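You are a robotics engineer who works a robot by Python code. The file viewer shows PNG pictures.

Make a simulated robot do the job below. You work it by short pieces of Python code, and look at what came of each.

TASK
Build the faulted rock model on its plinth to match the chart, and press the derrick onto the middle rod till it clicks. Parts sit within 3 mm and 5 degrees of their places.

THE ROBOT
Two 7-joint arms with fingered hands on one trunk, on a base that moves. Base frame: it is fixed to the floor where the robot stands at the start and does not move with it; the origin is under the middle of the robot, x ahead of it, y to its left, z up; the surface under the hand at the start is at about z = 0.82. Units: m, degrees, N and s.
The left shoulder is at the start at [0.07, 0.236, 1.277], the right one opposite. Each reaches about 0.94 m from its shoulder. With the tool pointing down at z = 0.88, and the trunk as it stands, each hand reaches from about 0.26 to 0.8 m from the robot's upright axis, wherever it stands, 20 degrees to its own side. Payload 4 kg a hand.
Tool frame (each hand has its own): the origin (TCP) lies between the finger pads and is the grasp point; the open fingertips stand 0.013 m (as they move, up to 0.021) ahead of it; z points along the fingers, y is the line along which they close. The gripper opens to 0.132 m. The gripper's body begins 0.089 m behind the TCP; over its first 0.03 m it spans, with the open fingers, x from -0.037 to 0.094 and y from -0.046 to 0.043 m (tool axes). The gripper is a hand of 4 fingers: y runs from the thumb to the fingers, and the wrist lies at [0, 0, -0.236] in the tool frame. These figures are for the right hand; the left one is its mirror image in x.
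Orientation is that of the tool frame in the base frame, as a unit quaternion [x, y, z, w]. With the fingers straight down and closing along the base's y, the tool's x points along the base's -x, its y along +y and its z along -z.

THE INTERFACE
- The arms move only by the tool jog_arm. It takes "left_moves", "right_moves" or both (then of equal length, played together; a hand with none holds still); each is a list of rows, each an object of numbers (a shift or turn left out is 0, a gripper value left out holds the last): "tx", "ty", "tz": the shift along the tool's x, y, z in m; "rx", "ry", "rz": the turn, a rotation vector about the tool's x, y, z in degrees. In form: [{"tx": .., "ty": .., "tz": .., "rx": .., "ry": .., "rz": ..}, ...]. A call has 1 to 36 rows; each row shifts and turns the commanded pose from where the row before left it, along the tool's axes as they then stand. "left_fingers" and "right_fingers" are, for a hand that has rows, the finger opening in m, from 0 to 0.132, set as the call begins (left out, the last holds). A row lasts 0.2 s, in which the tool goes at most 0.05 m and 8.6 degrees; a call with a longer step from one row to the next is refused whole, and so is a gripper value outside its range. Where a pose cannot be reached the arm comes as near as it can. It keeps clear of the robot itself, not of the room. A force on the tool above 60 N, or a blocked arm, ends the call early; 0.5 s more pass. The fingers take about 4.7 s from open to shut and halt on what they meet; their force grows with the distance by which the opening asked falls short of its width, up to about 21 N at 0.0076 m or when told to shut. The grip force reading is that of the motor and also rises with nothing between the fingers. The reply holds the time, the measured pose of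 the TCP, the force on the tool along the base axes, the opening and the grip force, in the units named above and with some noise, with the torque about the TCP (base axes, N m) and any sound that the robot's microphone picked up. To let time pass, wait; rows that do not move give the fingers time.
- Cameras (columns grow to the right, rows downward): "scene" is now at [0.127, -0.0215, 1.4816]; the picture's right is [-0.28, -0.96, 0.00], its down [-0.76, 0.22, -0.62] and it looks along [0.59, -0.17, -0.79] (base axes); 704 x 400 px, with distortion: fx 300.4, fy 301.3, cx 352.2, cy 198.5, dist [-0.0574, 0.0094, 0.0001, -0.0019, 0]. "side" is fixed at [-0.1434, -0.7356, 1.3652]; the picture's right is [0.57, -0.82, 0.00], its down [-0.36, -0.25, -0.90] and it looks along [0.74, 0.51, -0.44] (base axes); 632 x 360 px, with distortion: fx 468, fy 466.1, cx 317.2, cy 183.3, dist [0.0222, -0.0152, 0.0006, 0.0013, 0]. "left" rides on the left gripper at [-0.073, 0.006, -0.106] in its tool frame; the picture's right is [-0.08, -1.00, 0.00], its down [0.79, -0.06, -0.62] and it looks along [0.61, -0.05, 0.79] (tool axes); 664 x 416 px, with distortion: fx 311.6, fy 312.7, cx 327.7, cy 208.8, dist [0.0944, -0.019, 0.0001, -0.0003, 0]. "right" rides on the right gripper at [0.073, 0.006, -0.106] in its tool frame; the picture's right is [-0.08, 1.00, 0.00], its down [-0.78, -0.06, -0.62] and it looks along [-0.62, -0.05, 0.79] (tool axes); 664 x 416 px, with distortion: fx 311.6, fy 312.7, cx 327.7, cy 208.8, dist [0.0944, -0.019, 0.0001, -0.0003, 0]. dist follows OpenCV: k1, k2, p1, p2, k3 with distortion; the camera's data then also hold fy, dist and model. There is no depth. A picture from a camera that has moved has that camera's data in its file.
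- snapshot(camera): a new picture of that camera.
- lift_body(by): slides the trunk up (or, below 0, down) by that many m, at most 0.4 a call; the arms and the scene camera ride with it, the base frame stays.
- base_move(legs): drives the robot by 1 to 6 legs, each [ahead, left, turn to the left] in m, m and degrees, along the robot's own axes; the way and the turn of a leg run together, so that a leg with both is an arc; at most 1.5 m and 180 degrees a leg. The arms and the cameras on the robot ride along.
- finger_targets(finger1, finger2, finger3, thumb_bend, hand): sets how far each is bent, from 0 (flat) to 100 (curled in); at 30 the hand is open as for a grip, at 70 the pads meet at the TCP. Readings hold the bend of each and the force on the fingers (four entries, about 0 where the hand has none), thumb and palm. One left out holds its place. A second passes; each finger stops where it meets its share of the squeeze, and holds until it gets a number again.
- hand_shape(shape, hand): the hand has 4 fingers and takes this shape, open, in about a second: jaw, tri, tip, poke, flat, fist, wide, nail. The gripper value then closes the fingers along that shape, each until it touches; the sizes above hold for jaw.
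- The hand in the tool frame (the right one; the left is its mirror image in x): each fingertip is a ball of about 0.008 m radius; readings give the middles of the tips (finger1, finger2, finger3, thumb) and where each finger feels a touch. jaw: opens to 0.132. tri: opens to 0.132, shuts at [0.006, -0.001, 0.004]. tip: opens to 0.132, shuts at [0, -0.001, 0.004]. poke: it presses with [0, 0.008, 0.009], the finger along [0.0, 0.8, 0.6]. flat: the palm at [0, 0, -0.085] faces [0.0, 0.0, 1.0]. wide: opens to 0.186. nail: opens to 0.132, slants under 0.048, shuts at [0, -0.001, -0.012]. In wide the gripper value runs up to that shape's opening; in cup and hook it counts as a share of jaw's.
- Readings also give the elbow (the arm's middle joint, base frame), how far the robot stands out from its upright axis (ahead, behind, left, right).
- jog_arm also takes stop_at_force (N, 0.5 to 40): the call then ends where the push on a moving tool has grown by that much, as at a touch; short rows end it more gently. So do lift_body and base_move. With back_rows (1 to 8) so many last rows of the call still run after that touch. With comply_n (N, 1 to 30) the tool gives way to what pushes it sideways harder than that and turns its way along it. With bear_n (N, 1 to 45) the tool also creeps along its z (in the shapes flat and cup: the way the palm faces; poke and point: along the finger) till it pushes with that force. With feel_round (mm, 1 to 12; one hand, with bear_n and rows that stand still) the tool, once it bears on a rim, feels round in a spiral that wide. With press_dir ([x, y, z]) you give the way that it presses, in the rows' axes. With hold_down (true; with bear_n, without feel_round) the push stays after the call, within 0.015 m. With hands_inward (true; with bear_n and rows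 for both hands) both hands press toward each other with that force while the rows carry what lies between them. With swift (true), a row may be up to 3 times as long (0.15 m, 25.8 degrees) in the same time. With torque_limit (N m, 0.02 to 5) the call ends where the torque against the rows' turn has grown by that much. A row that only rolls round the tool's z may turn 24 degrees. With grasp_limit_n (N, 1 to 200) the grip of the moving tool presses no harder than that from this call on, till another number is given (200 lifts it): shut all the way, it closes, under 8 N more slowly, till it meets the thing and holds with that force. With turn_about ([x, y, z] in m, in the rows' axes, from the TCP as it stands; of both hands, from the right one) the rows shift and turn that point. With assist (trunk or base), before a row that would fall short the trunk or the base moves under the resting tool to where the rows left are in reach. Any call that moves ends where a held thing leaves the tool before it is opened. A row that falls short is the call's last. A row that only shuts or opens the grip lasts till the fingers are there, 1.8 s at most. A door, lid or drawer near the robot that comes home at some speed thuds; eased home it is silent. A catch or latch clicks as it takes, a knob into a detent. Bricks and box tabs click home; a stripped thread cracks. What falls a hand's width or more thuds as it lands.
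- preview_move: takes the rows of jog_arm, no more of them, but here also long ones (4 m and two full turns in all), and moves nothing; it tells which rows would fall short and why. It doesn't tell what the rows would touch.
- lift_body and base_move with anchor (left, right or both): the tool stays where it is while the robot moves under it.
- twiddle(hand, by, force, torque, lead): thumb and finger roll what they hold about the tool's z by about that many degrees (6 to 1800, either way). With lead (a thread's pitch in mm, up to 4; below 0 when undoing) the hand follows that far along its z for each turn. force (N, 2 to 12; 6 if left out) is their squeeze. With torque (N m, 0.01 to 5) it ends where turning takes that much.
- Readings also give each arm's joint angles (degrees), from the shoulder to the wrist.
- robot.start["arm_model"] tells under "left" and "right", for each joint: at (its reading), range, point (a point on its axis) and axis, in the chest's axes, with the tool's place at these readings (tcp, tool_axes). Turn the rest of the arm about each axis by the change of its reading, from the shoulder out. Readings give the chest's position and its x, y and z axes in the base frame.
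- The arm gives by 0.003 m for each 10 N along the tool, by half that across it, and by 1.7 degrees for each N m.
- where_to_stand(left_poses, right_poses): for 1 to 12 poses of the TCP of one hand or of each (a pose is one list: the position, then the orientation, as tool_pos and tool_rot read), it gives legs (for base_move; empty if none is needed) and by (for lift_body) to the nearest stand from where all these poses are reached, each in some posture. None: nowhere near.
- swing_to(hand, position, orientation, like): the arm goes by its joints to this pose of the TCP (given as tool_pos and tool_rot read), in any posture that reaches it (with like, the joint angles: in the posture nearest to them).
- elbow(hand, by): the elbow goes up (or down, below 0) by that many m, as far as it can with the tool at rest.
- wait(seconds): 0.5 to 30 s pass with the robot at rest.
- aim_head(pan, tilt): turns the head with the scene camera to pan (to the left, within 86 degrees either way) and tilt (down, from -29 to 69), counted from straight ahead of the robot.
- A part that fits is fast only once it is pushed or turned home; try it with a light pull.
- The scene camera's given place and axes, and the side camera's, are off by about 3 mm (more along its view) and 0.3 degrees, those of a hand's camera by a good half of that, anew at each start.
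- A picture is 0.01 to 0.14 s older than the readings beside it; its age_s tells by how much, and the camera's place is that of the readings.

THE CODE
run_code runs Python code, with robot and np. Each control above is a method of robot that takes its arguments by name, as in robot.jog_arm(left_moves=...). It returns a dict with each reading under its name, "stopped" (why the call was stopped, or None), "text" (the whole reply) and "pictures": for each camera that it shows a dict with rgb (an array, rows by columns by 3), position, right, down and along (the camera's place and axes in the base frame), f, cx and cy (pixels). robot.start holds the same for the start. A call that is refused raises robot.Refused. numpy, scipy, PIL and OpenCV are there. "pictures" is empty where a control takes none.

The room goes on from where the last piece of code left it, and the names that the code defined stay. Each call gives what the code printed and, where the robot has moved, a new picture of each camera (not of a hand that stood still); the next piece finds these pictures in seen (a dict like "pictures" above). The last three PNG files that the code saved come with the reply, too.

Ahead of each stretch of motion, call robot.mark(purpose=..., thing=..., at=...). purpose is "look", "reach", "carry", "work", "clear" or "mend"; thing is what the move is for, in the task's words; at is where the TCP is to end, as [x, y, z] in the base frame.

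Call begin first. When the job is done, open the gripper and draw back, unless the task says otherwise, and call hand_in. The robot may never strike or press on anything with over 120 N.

Request:
begin()

```text
The code runs in /workdir/runs/start0.
time: 0.0
left_tool_pos: [0.3813, 0.1468, 1.1219]
left_tool_rot: [0.0, 1.0, -0.001, -0.001]
left_contact_force: [-0.6, -0.5, 0.5]
left_ft_torque: [-0.01, 0.01, -0.01]
left_finger_gap: 0.1318
left_finger_force: 0.0
left_shape: jaw
left_bend: [30.0, 30.0, 30.0, 30.0]
left_finger forces: [0.0, 0.0, 0.0, 0.0, 0.1, 0.0]
left_fingertips: [[-0.0238, 0.0734, 0.0055], [-0.001, 0.0735, 0.0045], [0.0239, 0.0741, 0.0052], [0.0001, -0.0761, 0.0036]]
left_joint angles: [125.0, 38.8, -96.8, 131.5, -83.2, 30.3, -87.1]
left_elbow: [0.3075, 0.4271, 1.4407]
right_tool_pos: [0.4364, -0.2122, 1.0964]
right_tool_rot: [0.0, 1.0, 0.001, -0.001]
right_contact_force: [0.1, 0.6, 0.3]
right_ft_torque: [0.03, 0.01, -0.01]
right_finger_gap: 0.1319
right_finger_force: 0.1
right_shape: jaw
right_bend: [30.0, 30.0, 30.0, 30.0]
right_finger forces: [0.1, 0.1, 0.0, 0.0, 0.0, 0.0]
right_fingertips: [[0.0233, 0.0741, 0.0052], [-0.0005, 0.0741, 0.0048], [-0.0231, 0.0735, 0.0053], [0.0001, -0.0749, 0.0049]]
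right_joint angles: [124.9, 45.8, -107.3, 123.8, -83.7, 24.3, 75.7]
right_elbow: [0.2929, -0.4647, 1.4219]
trunk travel left (down, up): [-0.757, 0.183]
robot x, y, heading: [0.0001, 0.0018, 0.2]
stands out: [0.484, 0.288, 0.498, 0.538]
chest position: [0.0029, 0.0008, 1.277]
chest axes: [[1.0, 0.0, -0.0031], [0.0, 1.0, 0.0002], [0.0031, -0.0002, 1.0]]
head pan, tilt: [-16.3, 51.7]
at 0 s; pictures: scene, right, left, side
```

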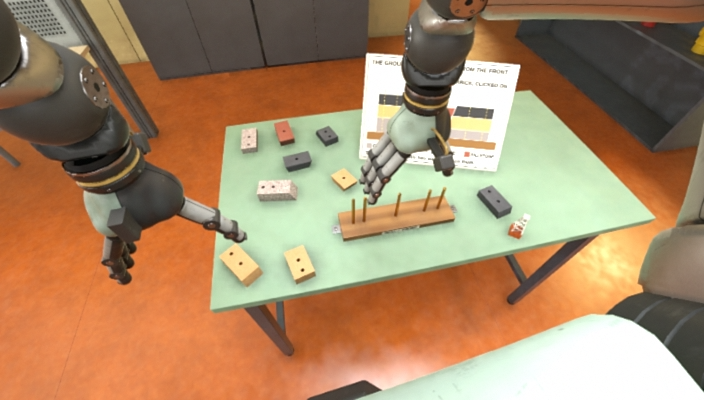

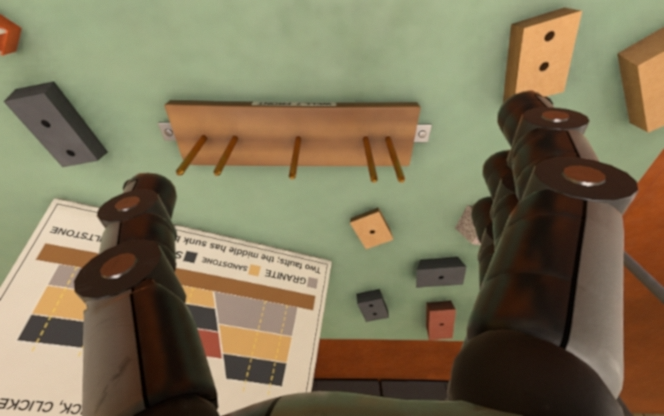

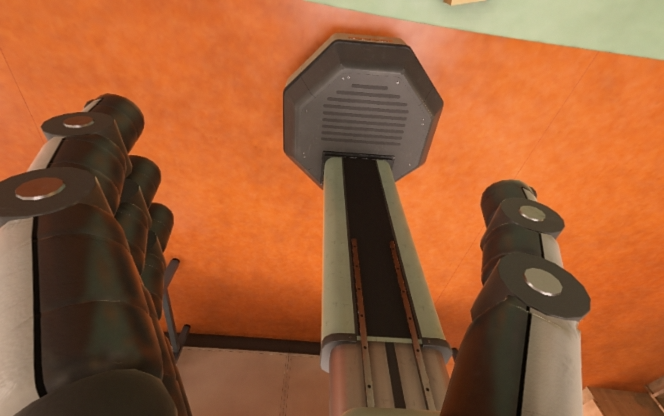

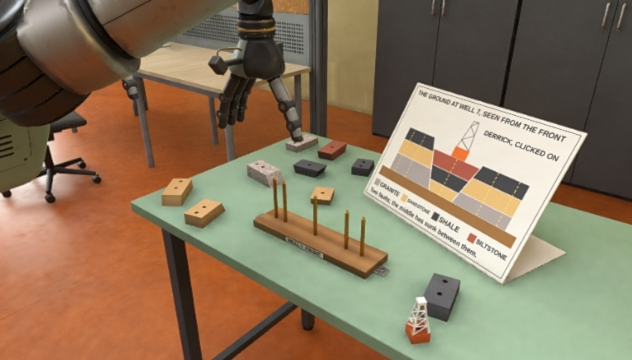

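```python
import numpy as np, cv2
from PIL import Image
print(robot.start.keys())
P=robot.start['pictures']
for k,v in P.items():
    print(k,{a:(b if a!='rgb' else b.shape) for a,b in v.items()})
def up(img,box,s,name):
    x0,y0,x1,y1=box
    c=img[y0:y1,x0:x1]
    c=cv2.resize(c,None,fx=s,fy=s,interpolation=cv2.INTER_CUBIC)
    Image.fromarray(c).save(name)
up(P['side']['rgb'],(350,70,600,290),5,'a.png')
up(P['side']['rgb'],(140,120,480,350),4,'b.png')
up(P['scene']['rgb'],(200,100,550,300),4,'c.png')
print(robot.start['arm_model'])
```

```text
dict_keys(['stopped', 'text', 'time', 'left_tool_pos', 'left_tool_rot', 'left_contact_force', 'left_ft_torque', 'left_finger_gap', 'left_finger_force', 'left_shape', 'left_bend', 'left_finger forces', 'left_fingertips', 'left_joint angles', 'left_elbow', 'right_tool_pos', 'right_tool_rot', 'right_contact_force', 'right_ft_torque', 'right_finger_gap', 'right_finger_force', 'right_shape', 'right_bend', 'right_finger forces', 'right_fingertips', 'right_joint angles', 'right_elbow', 'trunk travel left (down, up)', 'robot x, y, heading', 'stands out', 'chest position', 'chest axes', 'head pan, tilt', 'pictures', 'arm_model'])
scene {'position': array([ 0.127 , -0.0215,  1.4816]), 'right': array([-2.811e-01, -9.597e-01,  7.000e-04]), 'down': array([-0.7552,  0.2208, -0.6172]), 'along': array([ 0.5922, -0.174 , -0.7868]), 'f': 300.4, 'cx': 352.2, 'cy': 198.5, 'fy': 301.3, 'dist': array([-0.0574,  0.0094,  0.0001, -0.0019,  0.    ]), 'model': 'radial', 'age_s': 0.047, 'rgb': (400, 704, 3)}
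right {'position': array([ 0.3629, -0.2062,  1.2027]), 'right': array([7.79e-02, 9.97e-01, 6.00e-04]), 'down': array([ 0.7855, -0.0617,  0.6159]), 'along': array([ 0.614 , -0.0474, -0.7879]), 'f': 311.6, 'cx': 327.7, 'cy': 208.8, 'fy': 312.7, 'dist': array([ 0.0944, -0.019 ,  0.0001, -0.0003,  0.    ]), 'model': 'radial', 'age_s': 0.029, 'rgb': (416, 664, 3)}
left {'position': array([0.4564, 0.153 , 1.2287]), 'right': array([ 7.900e-02, -9.969e-01,  1.000e-04]), 'down': array([-0.7837, -0.062 ,  0.6179]), 'along': array([-0.6161, -0.049 , -0.7862]), 'f': 311.6, 'cx': 327.7, 'cy': 208.8, 'fy': 312.7, 'dist': array([ 0.0944, -0.019 ,  0.0001, -0.0003,  0.    ]), 'model': 'radial', 'age_s': 0.023, 'rgb': (416, 664, 3)}
side {'position': array([-0.1434, -0.7356,  1.3652]), 'right': array([ 0.5713, -0.8207,  0.    ]), 'down': array([-0.3634, -0.253 , -0.8966]), 'along': array([ 0.7359,  0.5122, -0.4428]), 'f': 468.0, 'cx': 317.2, 'cy': 183.3, 'fy': 466.1, 'dist': array([ 0.0222, -0.0152,  0.0006,  0.0013,  0.    ]), 'model': 'radial', 'age_s': 0.024, 'rgb': (360, 632, 3)}
{'left': {'at': [124.97, 38.83, -96.84, 131.46, -83.17, 30.31, -87.08], 'range': [[-66.0, 170.0], [-23.0, 147.0], [-147.0, 147.0], [2.0, 144.0], [-84.0, 84.0], [-115.0, 115.0], [-172.0, 172.0]], 'point': [[0.066, 0.1625, 0.0005], [0.066, 0.2358, 0.0004], [0.1324, 0.3011, 0.0472], [0.3054, 0.4293, 0.1644], [0.3355, 0.1493, 0.152], [0.3754, 0.1472, 0.0844], [0.3756, 0.1471, 0.0294]], 'axis': [[0.0, -1.0, 0.0002], [-0.5757, 0.0002, 0.8177], [-0.637, -0.6271, -0.4484], [0.5105, 0.0926, -0.8549], [-0.8598, 0.0422, -0.5089], [0.0497, 0.9988, -0.0011], [-0.0048, 0.0014, 1.0]], 'slides': [False, False, False, False, False, False, False], 'tcp': [0.3765, 0.1469, -0.1519], 'tool_axes': [[-1.0, -0.0012, -0.0048], [-0.0012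, 1.0, -0.0014], [0.0048, -0.0014, -1.0]]}, 'right': {'at': [124.9, 45.77, -107.34, 123.75, -83.69, 24.3, 75.67], 'range': [[-66.0, 170.0], [-23.0, 147.0], [-147.0, 147.0], [2.0, 144.0], [-84.0, 84.0], [-115.0, 115.0], [-172.0, 172.0]], 'point': [[0.066, -0.162, 0.0005], [0.066, -0.2352, 0.0005], [0.1255, -0.3099, 0.0423], [0.2873, -0.4632, 0.1445], [0.3963, -0.2036, 0.1299], [0.428, -0.2117, 0.0585], [0.4283, -0.2117, 0.0035]], 'axis': [[0.0, -1.0, 0.0002], [0.5747, -0.0002, -0.8184], [0.5709, -0.7164, 0.401], [-0.3738, 0.2081, 0.9039], [0.8808, -0.2257, 0.4162], [0.2478, 0.9688, 0.001], [0.0052, -0.0003, -1.0]], 'slides': [False, False, False, False, False, False, False], 'tcp': [0.4292, -0.2117, -0.1778], 'tool_axes': [[-1.0, 0.0003, -0.0052], [0.0003, 1.0, -0.0003], [0.0052, -0.0003, -1.0]]}}
at 0 s; pictures: a.png, b.png, c.png
```

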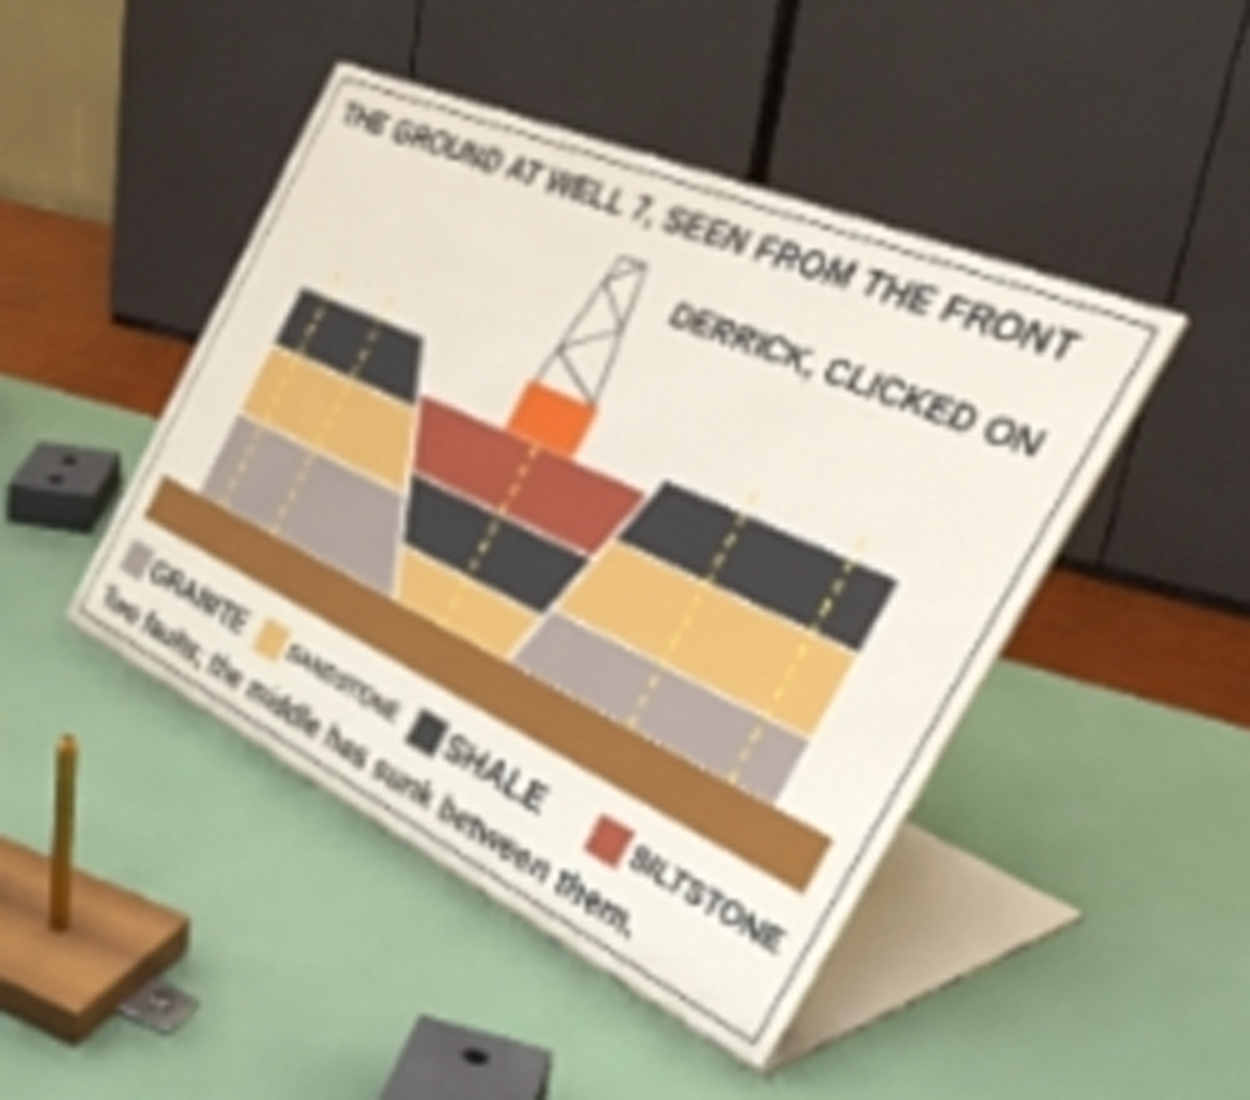

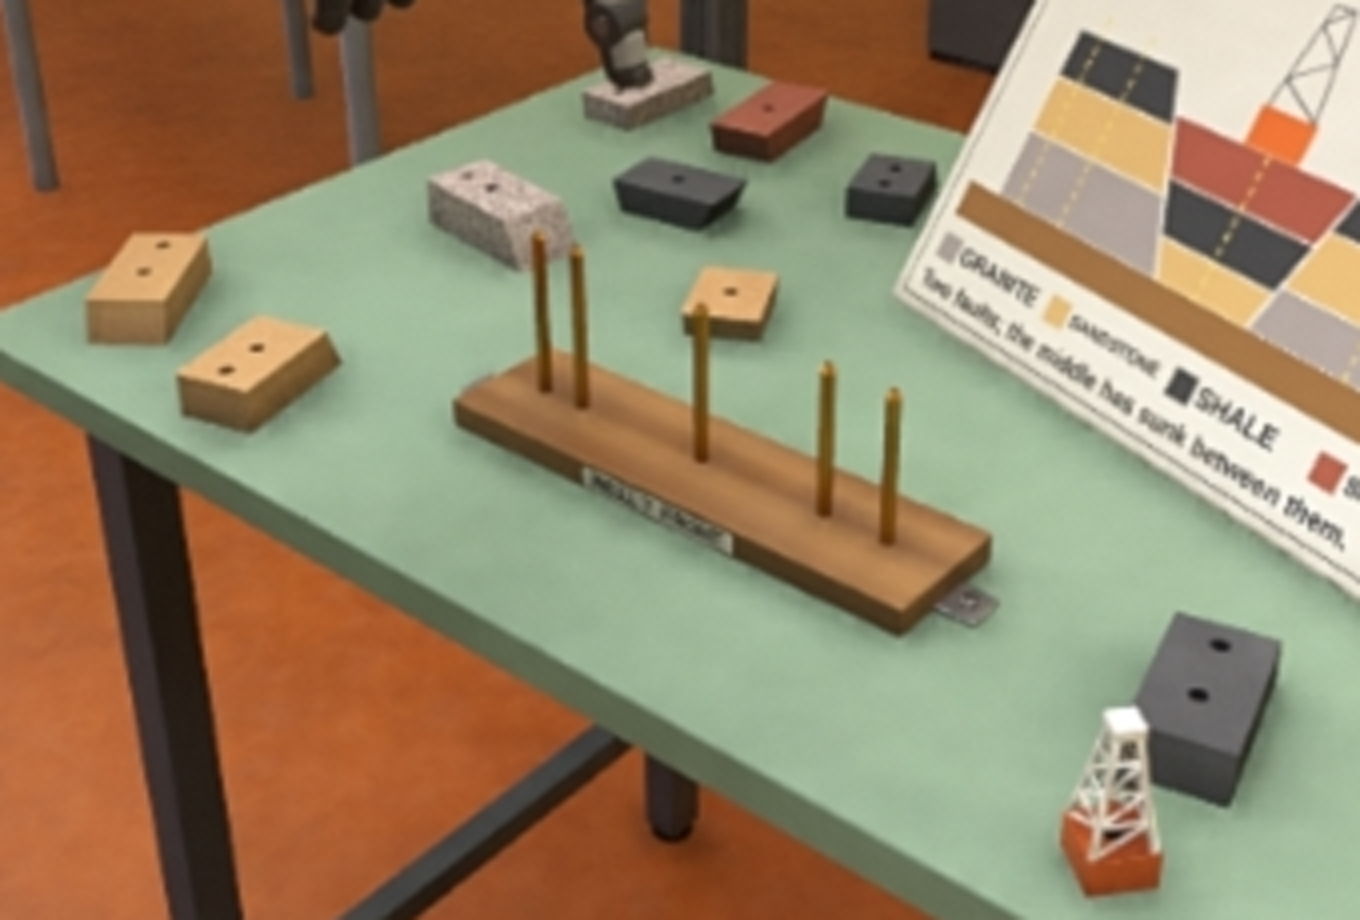

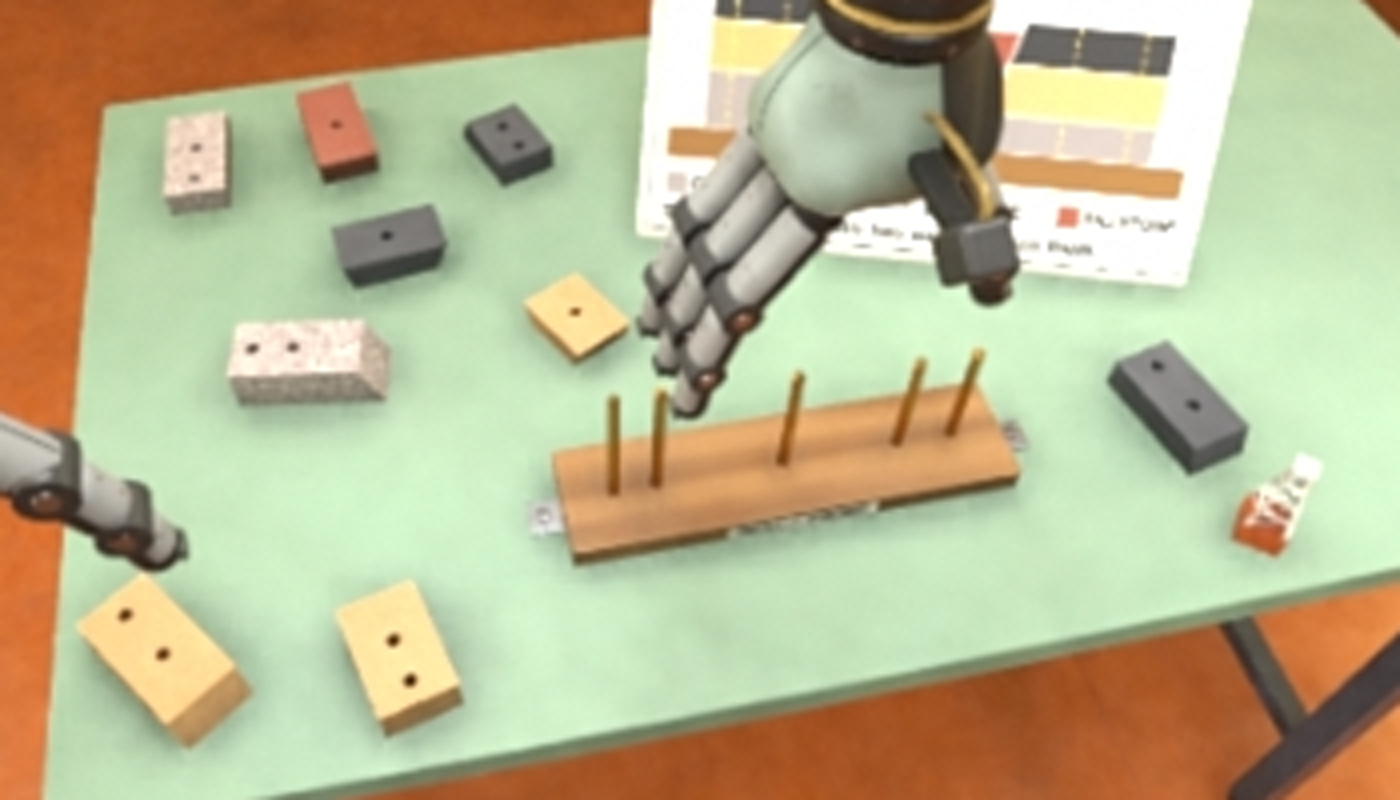

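```python
from scipy.spatial.transform import Rotation as Rot
from scipy.optimize import least_squares
def snap(cam,n=6):
    ims=[];ps=[]
    for i in range(n):
        r=robot.snapshot(camera=cam)
        p=r['pictures'][cam]; ims.append(p['rgb'].astype(np.float32)); ps.append(p)
    q=dict(ps[-1]); q['f32']=np.mean(ims,0); q['rgb']=np.clip(q['f32']+.5,0,255).astype(np.uint8)
    for k in ('position','right','down','along'): q[k]=np.mean([p[k] for p in ps],0)
    q['reading']={k:v for k,v in r.items() if k not in('pictures',)}
    q['spread']=np.std([p['position'] for p in ps],0)
    return q
def KD(c): return np.array([[c['f'],0,c['cx']],[0,c['fy'],c['cy']],[0,0,1.]]),np.array(c['dist'],float)
def Rc(c):
    M=np.array([c['right'],c['down'],c['along']],float)
    u,s,vt=np.linalg.svd(M); return u@vt
def proj(c,X):
    X=np.atleast_2d(np.array(X,float)); K,D=KD(c)
    Y=(X-c['position'])@Rc(c).T
    x=Y[:,0]/Y[:,2];y=Y[:,1]/Y[:,2];r2=x*x+y*y
    k=1+D[0]*r2+D[1]*r2**2+D[4]*r2**3
    xd=x*k+2*D[2]*x*y+D[3]*(r2+2*x*x); yd=y*k+D[2]*(r2+2*y*y)+2*D[3]*x*y
    return np.c_[K[0,0]*xd+K[0,2],K[1,1]*yd+K[1,2]]
def ray(c,uv):
    K,D=KD(c); uv=np.array(uv,float).reshape(-1,1,2)
    n=cv2.undistortPointsIter(uv,K,D,None,None,(cv2.TERM_CRITERIA_COUNT|cv2.TERM_CRITERIA_EPS,50,1e-10)).reshape(-1,2)
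    d=np.c_[n,np.ones(len(n))]@Rc(c); return d/np.linalg.norm(d,axis=1,keepdims=True)
def onz(c,uv,z):
    d=ray(c,uv); t=(z-c['position'][2])/d[:,2]; return c['position']+d*t[:,None]
def tri(obs):
    A=np.zeros((3,3));b=np.zeros(3)
    for c,uv in obs:
        d=ray(c,uv)[0];M=np.eye(3)-np.outer(d,d);A+=M;b+=M@c['position']
    X=np.linalg.solve(A,b)
    return X,[np.round(proj(c,X)[0]-uv,2) for c,uv in obs]
S0=snap('scene',8);D0=snap('side',8);R0=snap('right',8)
print(S0['reading']['text'])
print(S0['spread'],R0['spread'],S0['position'],R0['position'])
def zoom(c,box,s,name,grid=10,pts=None,lines=None,gain=1.0):
    x0,y0,x1,y1=[int(v) for v in box]
    img=c['f32'] if 'f32' in c else c['rgb'].astype(np.float32)
    M=np.array([[s,0,-x0*s],[0,s,-y0*s]],float)
    o=cv2.warpAffine(img,M,(int((x1-x0)*s),int((y1-y0)*s)),flags=cv2.INTER_CUBIC)
    o=np.clip(o*gain,0,255).astype(np.uint8).copy()
    if grid:
        for x in range((x0//grid+1)*grid,x1,grid):
            cv2.line(o,(int((x-x0)*s),0),(int((x-x0)*s),8),(0,0,255),1);cv2.putText(o,str(x),(int((x-x0)*s)-12,20),0,0.4,(0,0,255),1)
        for y in range((y0//grid+1)*grid,y1,grid):
            cv2.line(o,(0,int((y-y0)*s)),(8,int((y-y0)*s)),(0,0,255),1);cv2.putText(o,str(y),(10,int((y-y0)*s)+4),0,0.4,(0,0,255),1)
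    f=lambda p:(int(round((p[0]-x0)*s*16)),int(round((p[1]-y0)*s*16)))
    if pts is not None:
        for p in pts: cv2.circle(o,f(p),32,(255,0,255),-1,cv2.LINE_AA,4)
    if lines is not None:
        for L in lines:
            for a,b in zip(L[:-1],L[1:]):
                if np.abs(a).max()<5000 and np.abs(b).max()<5000: cv2.line(o,f(a),f(b),(0,255,255),1,cv2.LINE_AA,4)
    if name: Image.fromarray(o).save(name)
    return o
zoom(R0,(140,80,450,200),5,'a.png')
zoom(R0,(330,190,500,350),7,'b.png')
# chart
src=np.float32([[350+338/5,70+62/5],[350+1187/5,70+318/5],[350+765/5,70+1070/5],[350+68/5,70+612/5]])-0.4
H=cv2.getPerspectiveTransform(src,np.float32([[0,0],[1400,0],[1400,980],[0,980]]))
Image.fromarray(np.clip(cv2.warpPerspective(D0['f32'],H,(1400,980),flags=cv2.INTER_CUBIC),0,255).astype(np.uint8)).save('c.png')
```

```text
taken
[0.00000000e+00 3.46944695e-18 0.00000000e+00] [0.00000000e+00 2.77555756e-17 0.00000000e+00] [ 0.127  -0.0215  1.4816] [ 0.3629 -0.2062  1.2027]
at 0 s; pictures: a.png, b.png, c.png
```

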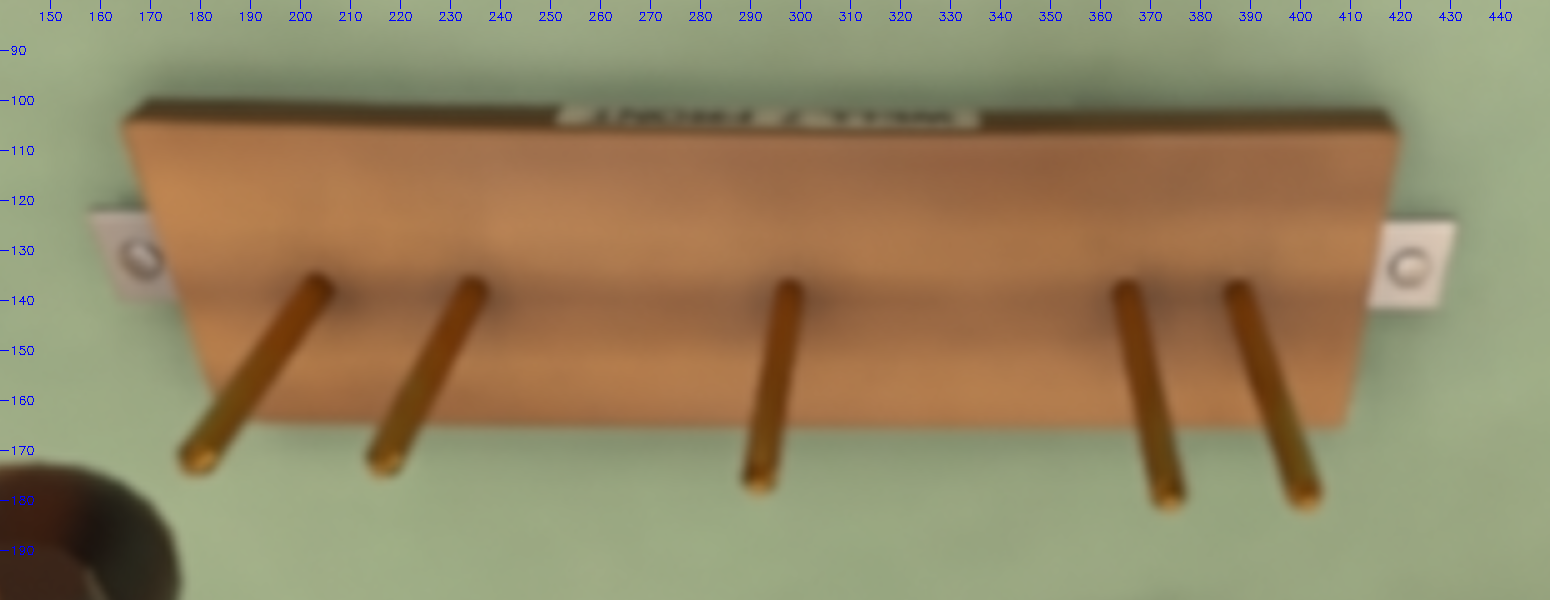

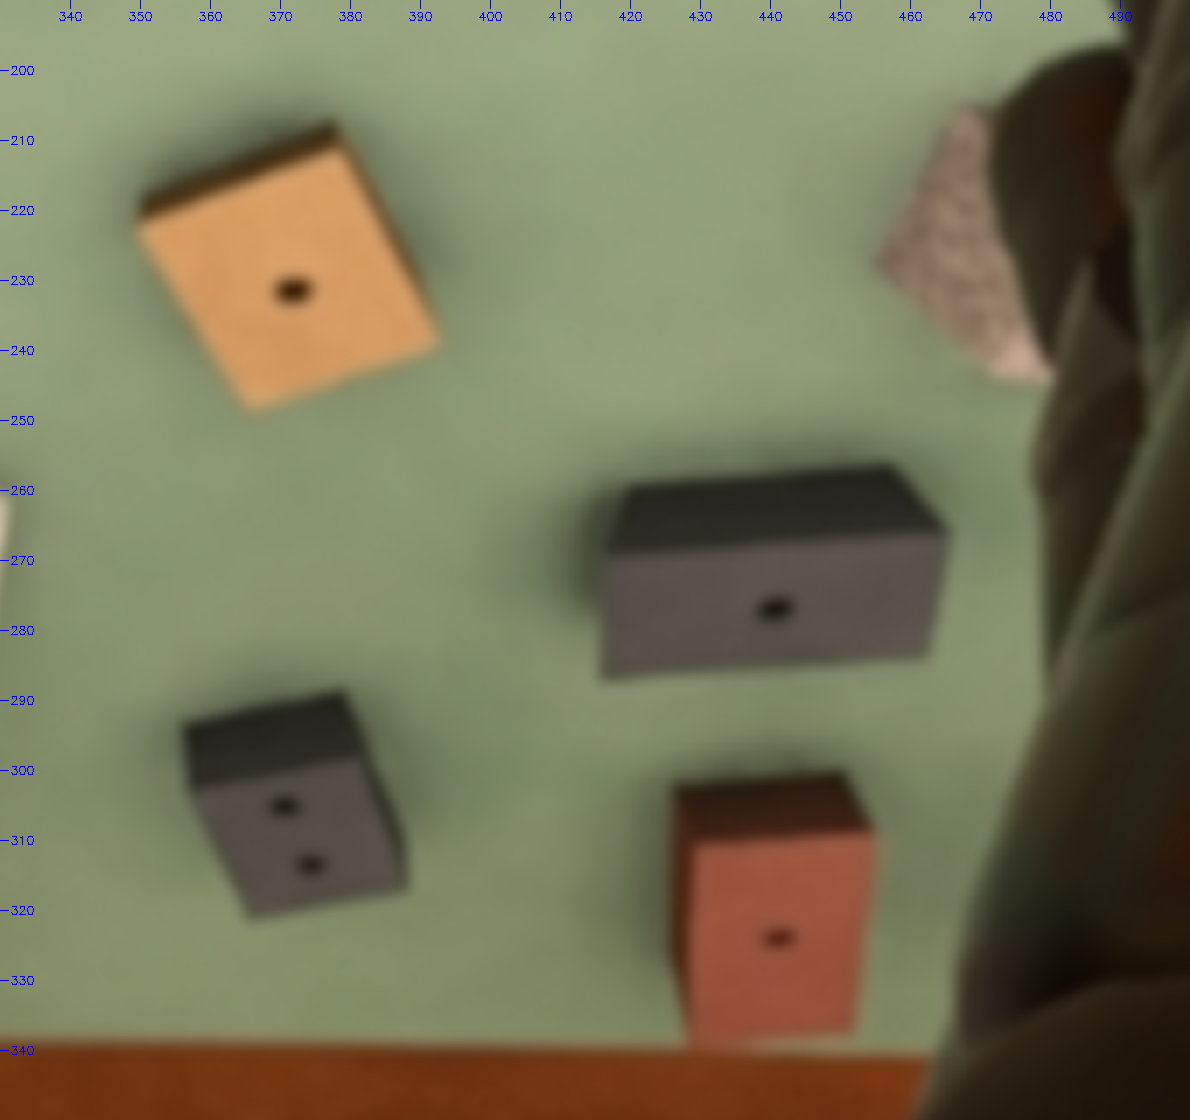

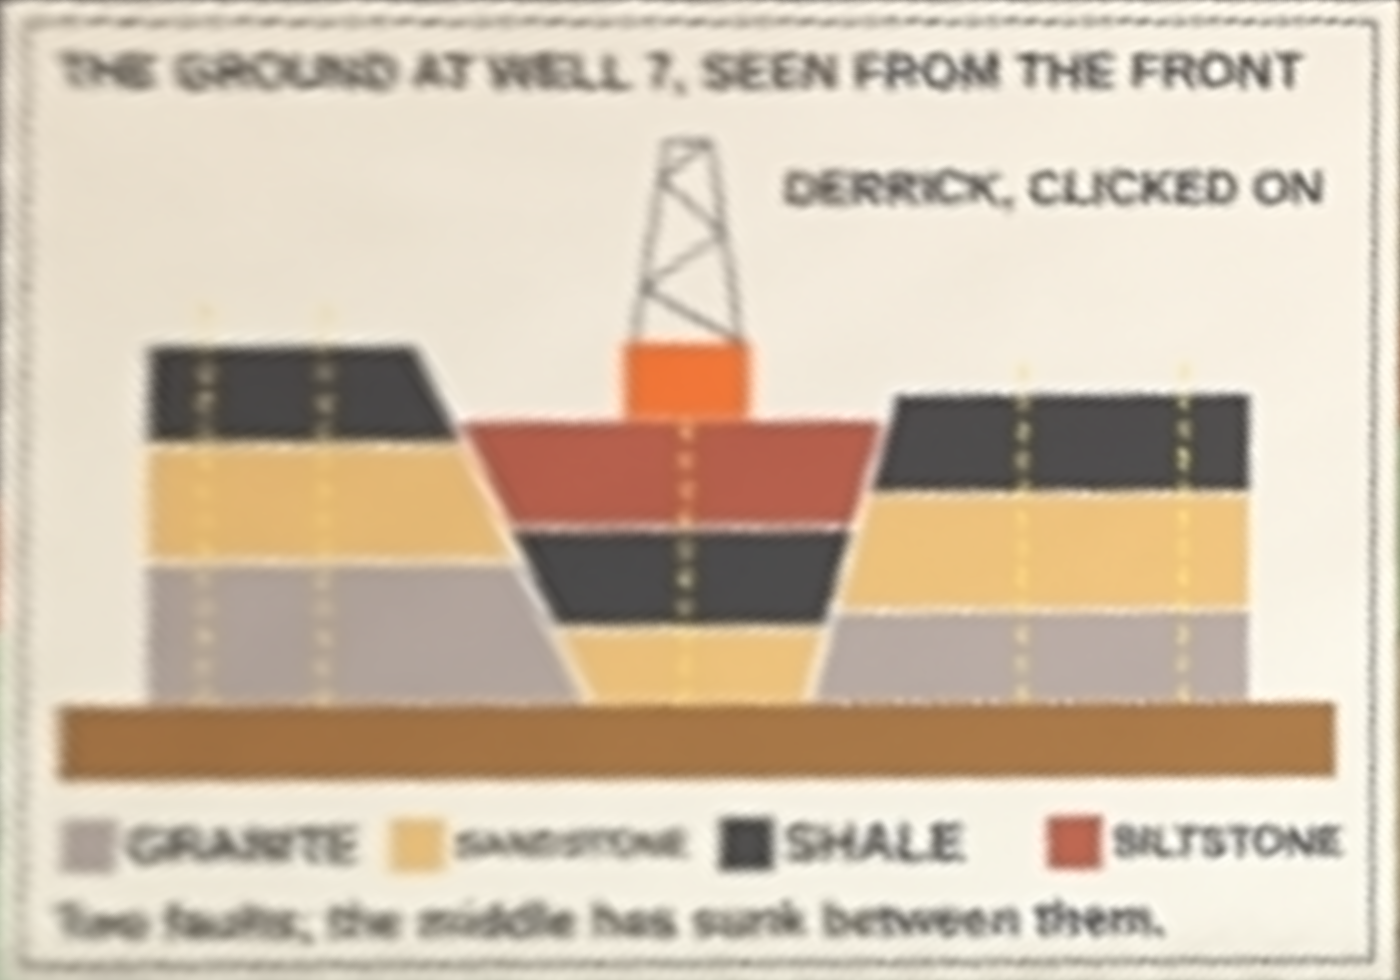

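```python
zoom(S0,(325,175,465,250),11,'a.png',grid=5)
zoom(D0,(245,170,400,285),10,'b.png',grid=5)
zoom(S0,(230,112,365,210),11,'c.png',grid=5)
```

```text
at 0 s; pictures: a.png, b.png, c.png
```

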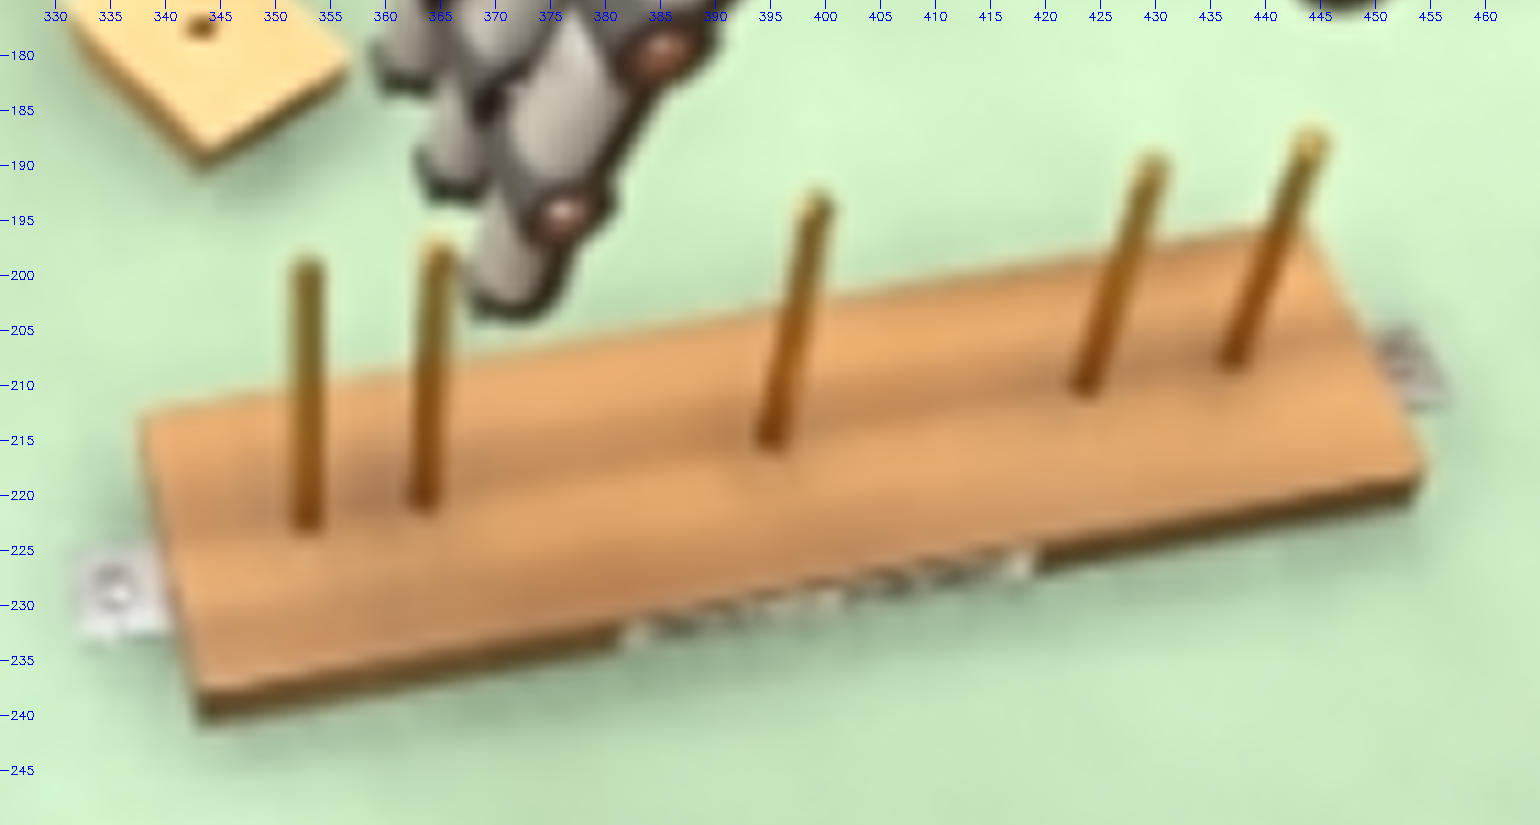

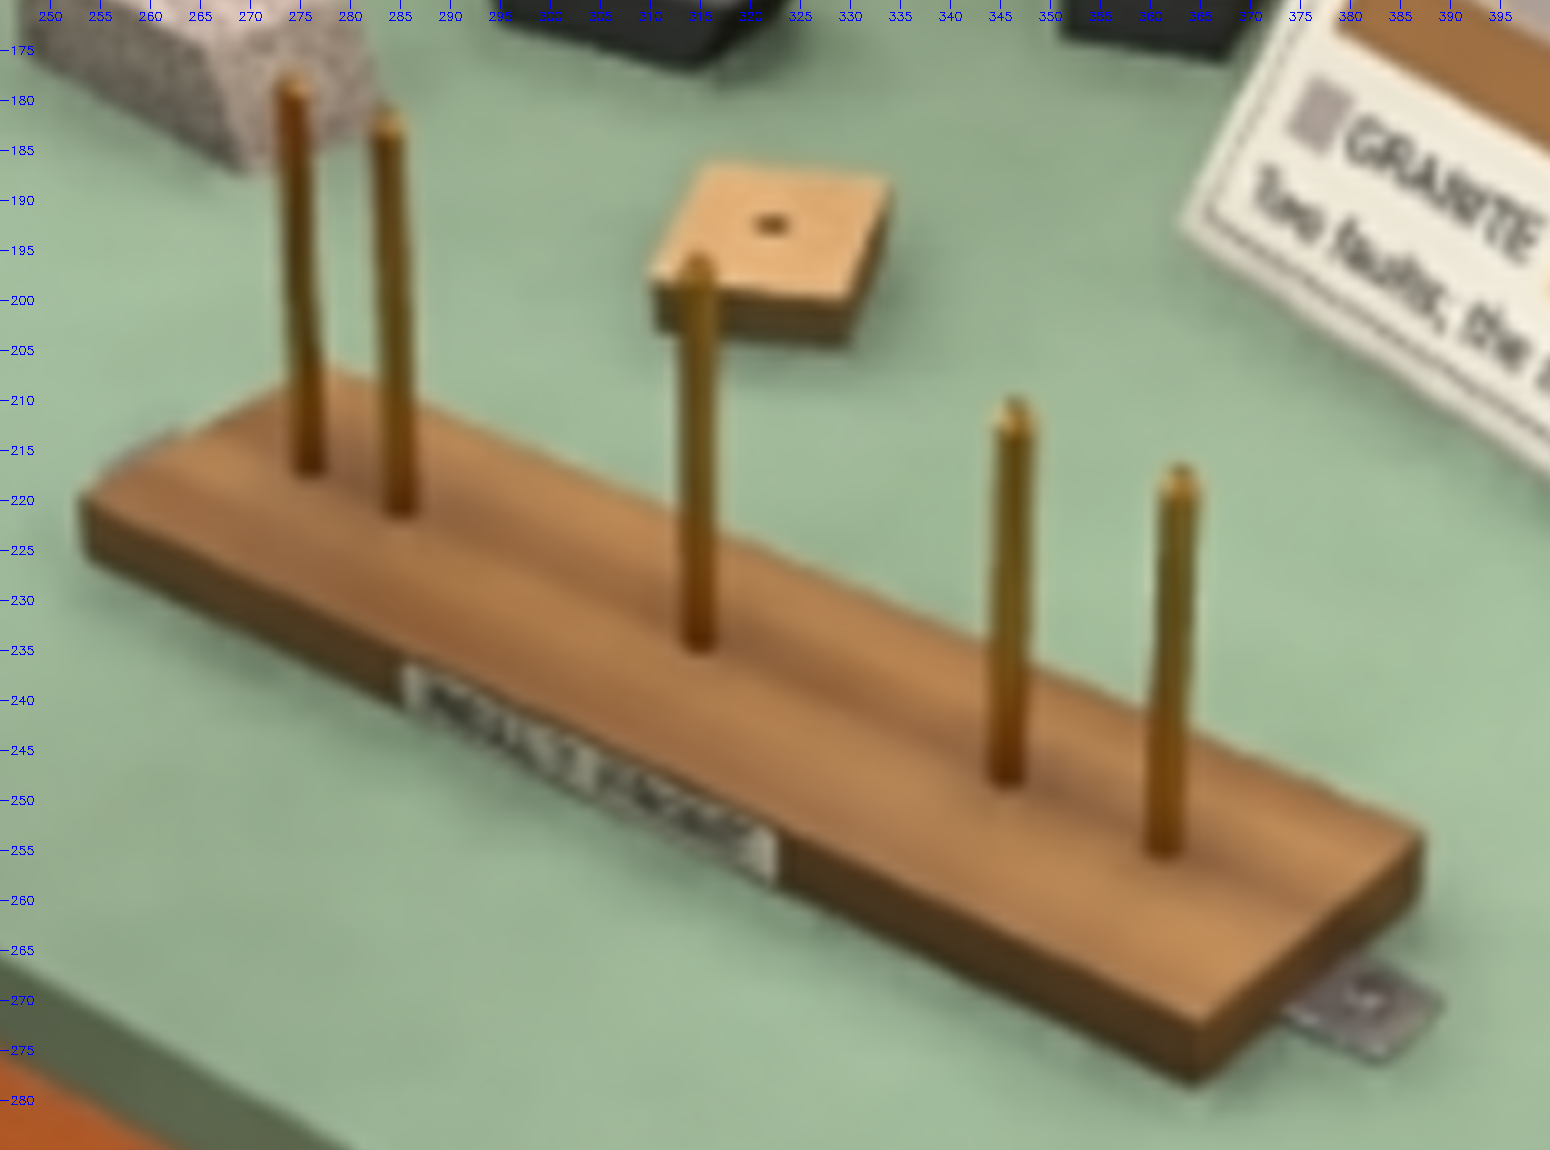

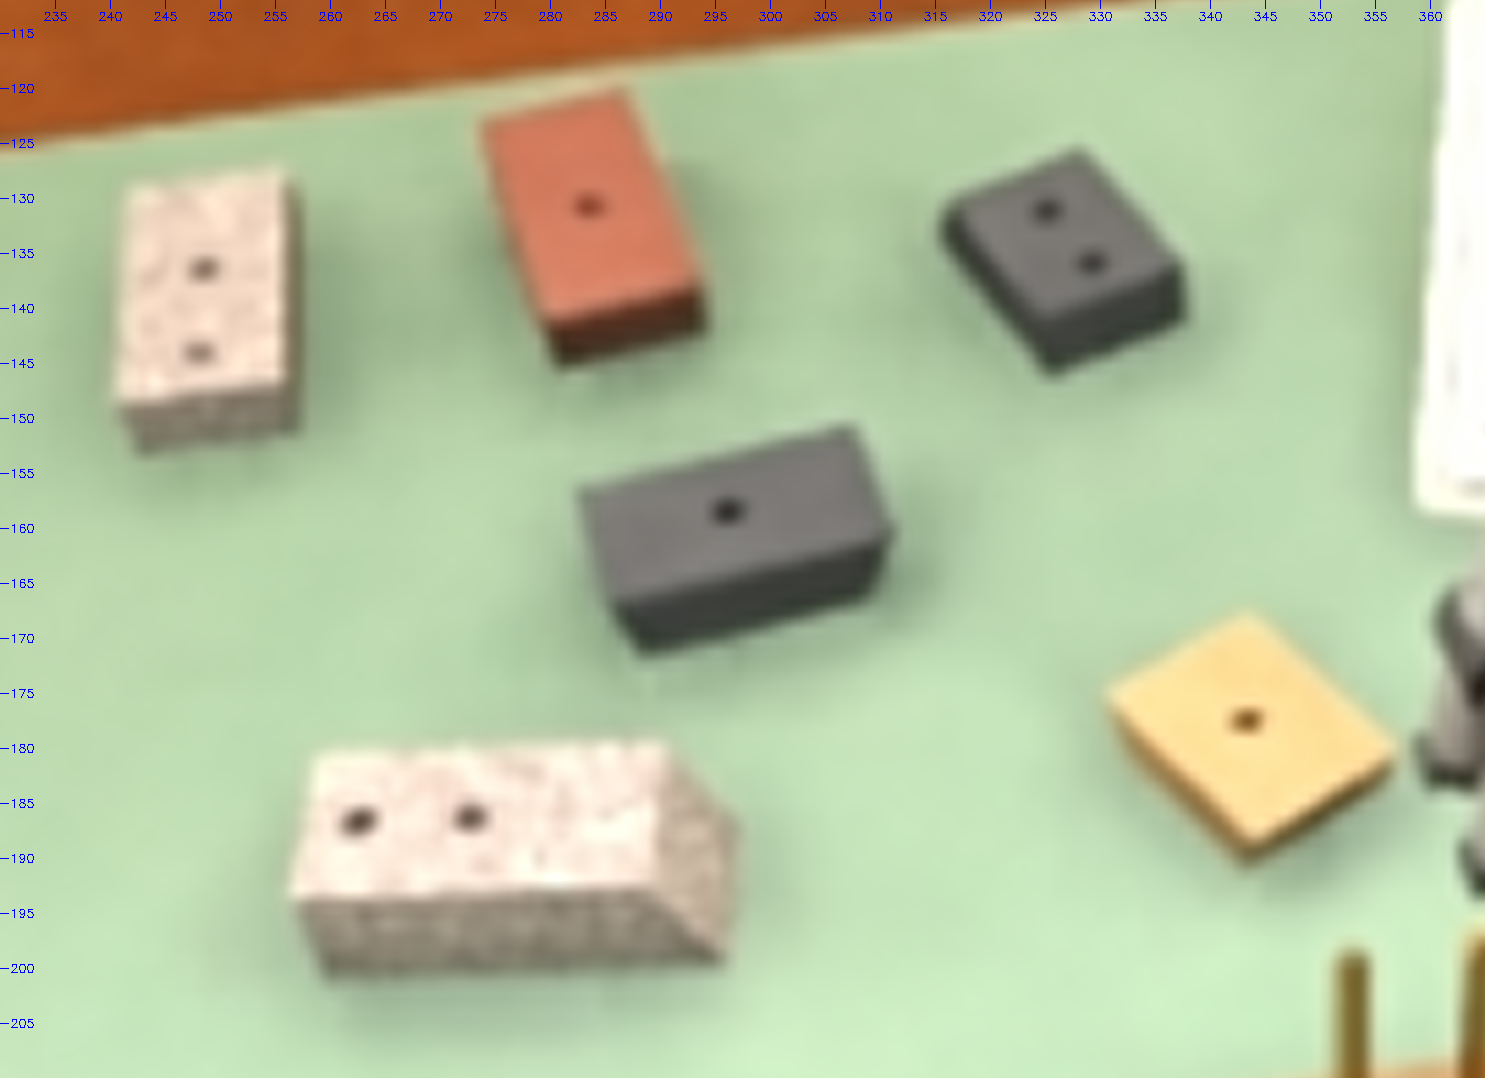

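```python
a=zoom(S0,(210,235,325,295),10,None,grid=5); b=zoom(D0,(140,170,255,235),10,None,grid=5)
Image.fromarray(np.vstack([a,b])).save('a.png')
zoom(D0,(238,125,385,212),11,'b.png',grid=5)
a=zoom(S0,(470,170,540,260),11,None,grid=5); b=zoom(D0,(395,262,470,352),11,None,grid=5)
Image.fromarray(np.hstack([a,b])).save('c.png')
```

```text
at 0 s; pictures: a.png, b.png, c.png
```

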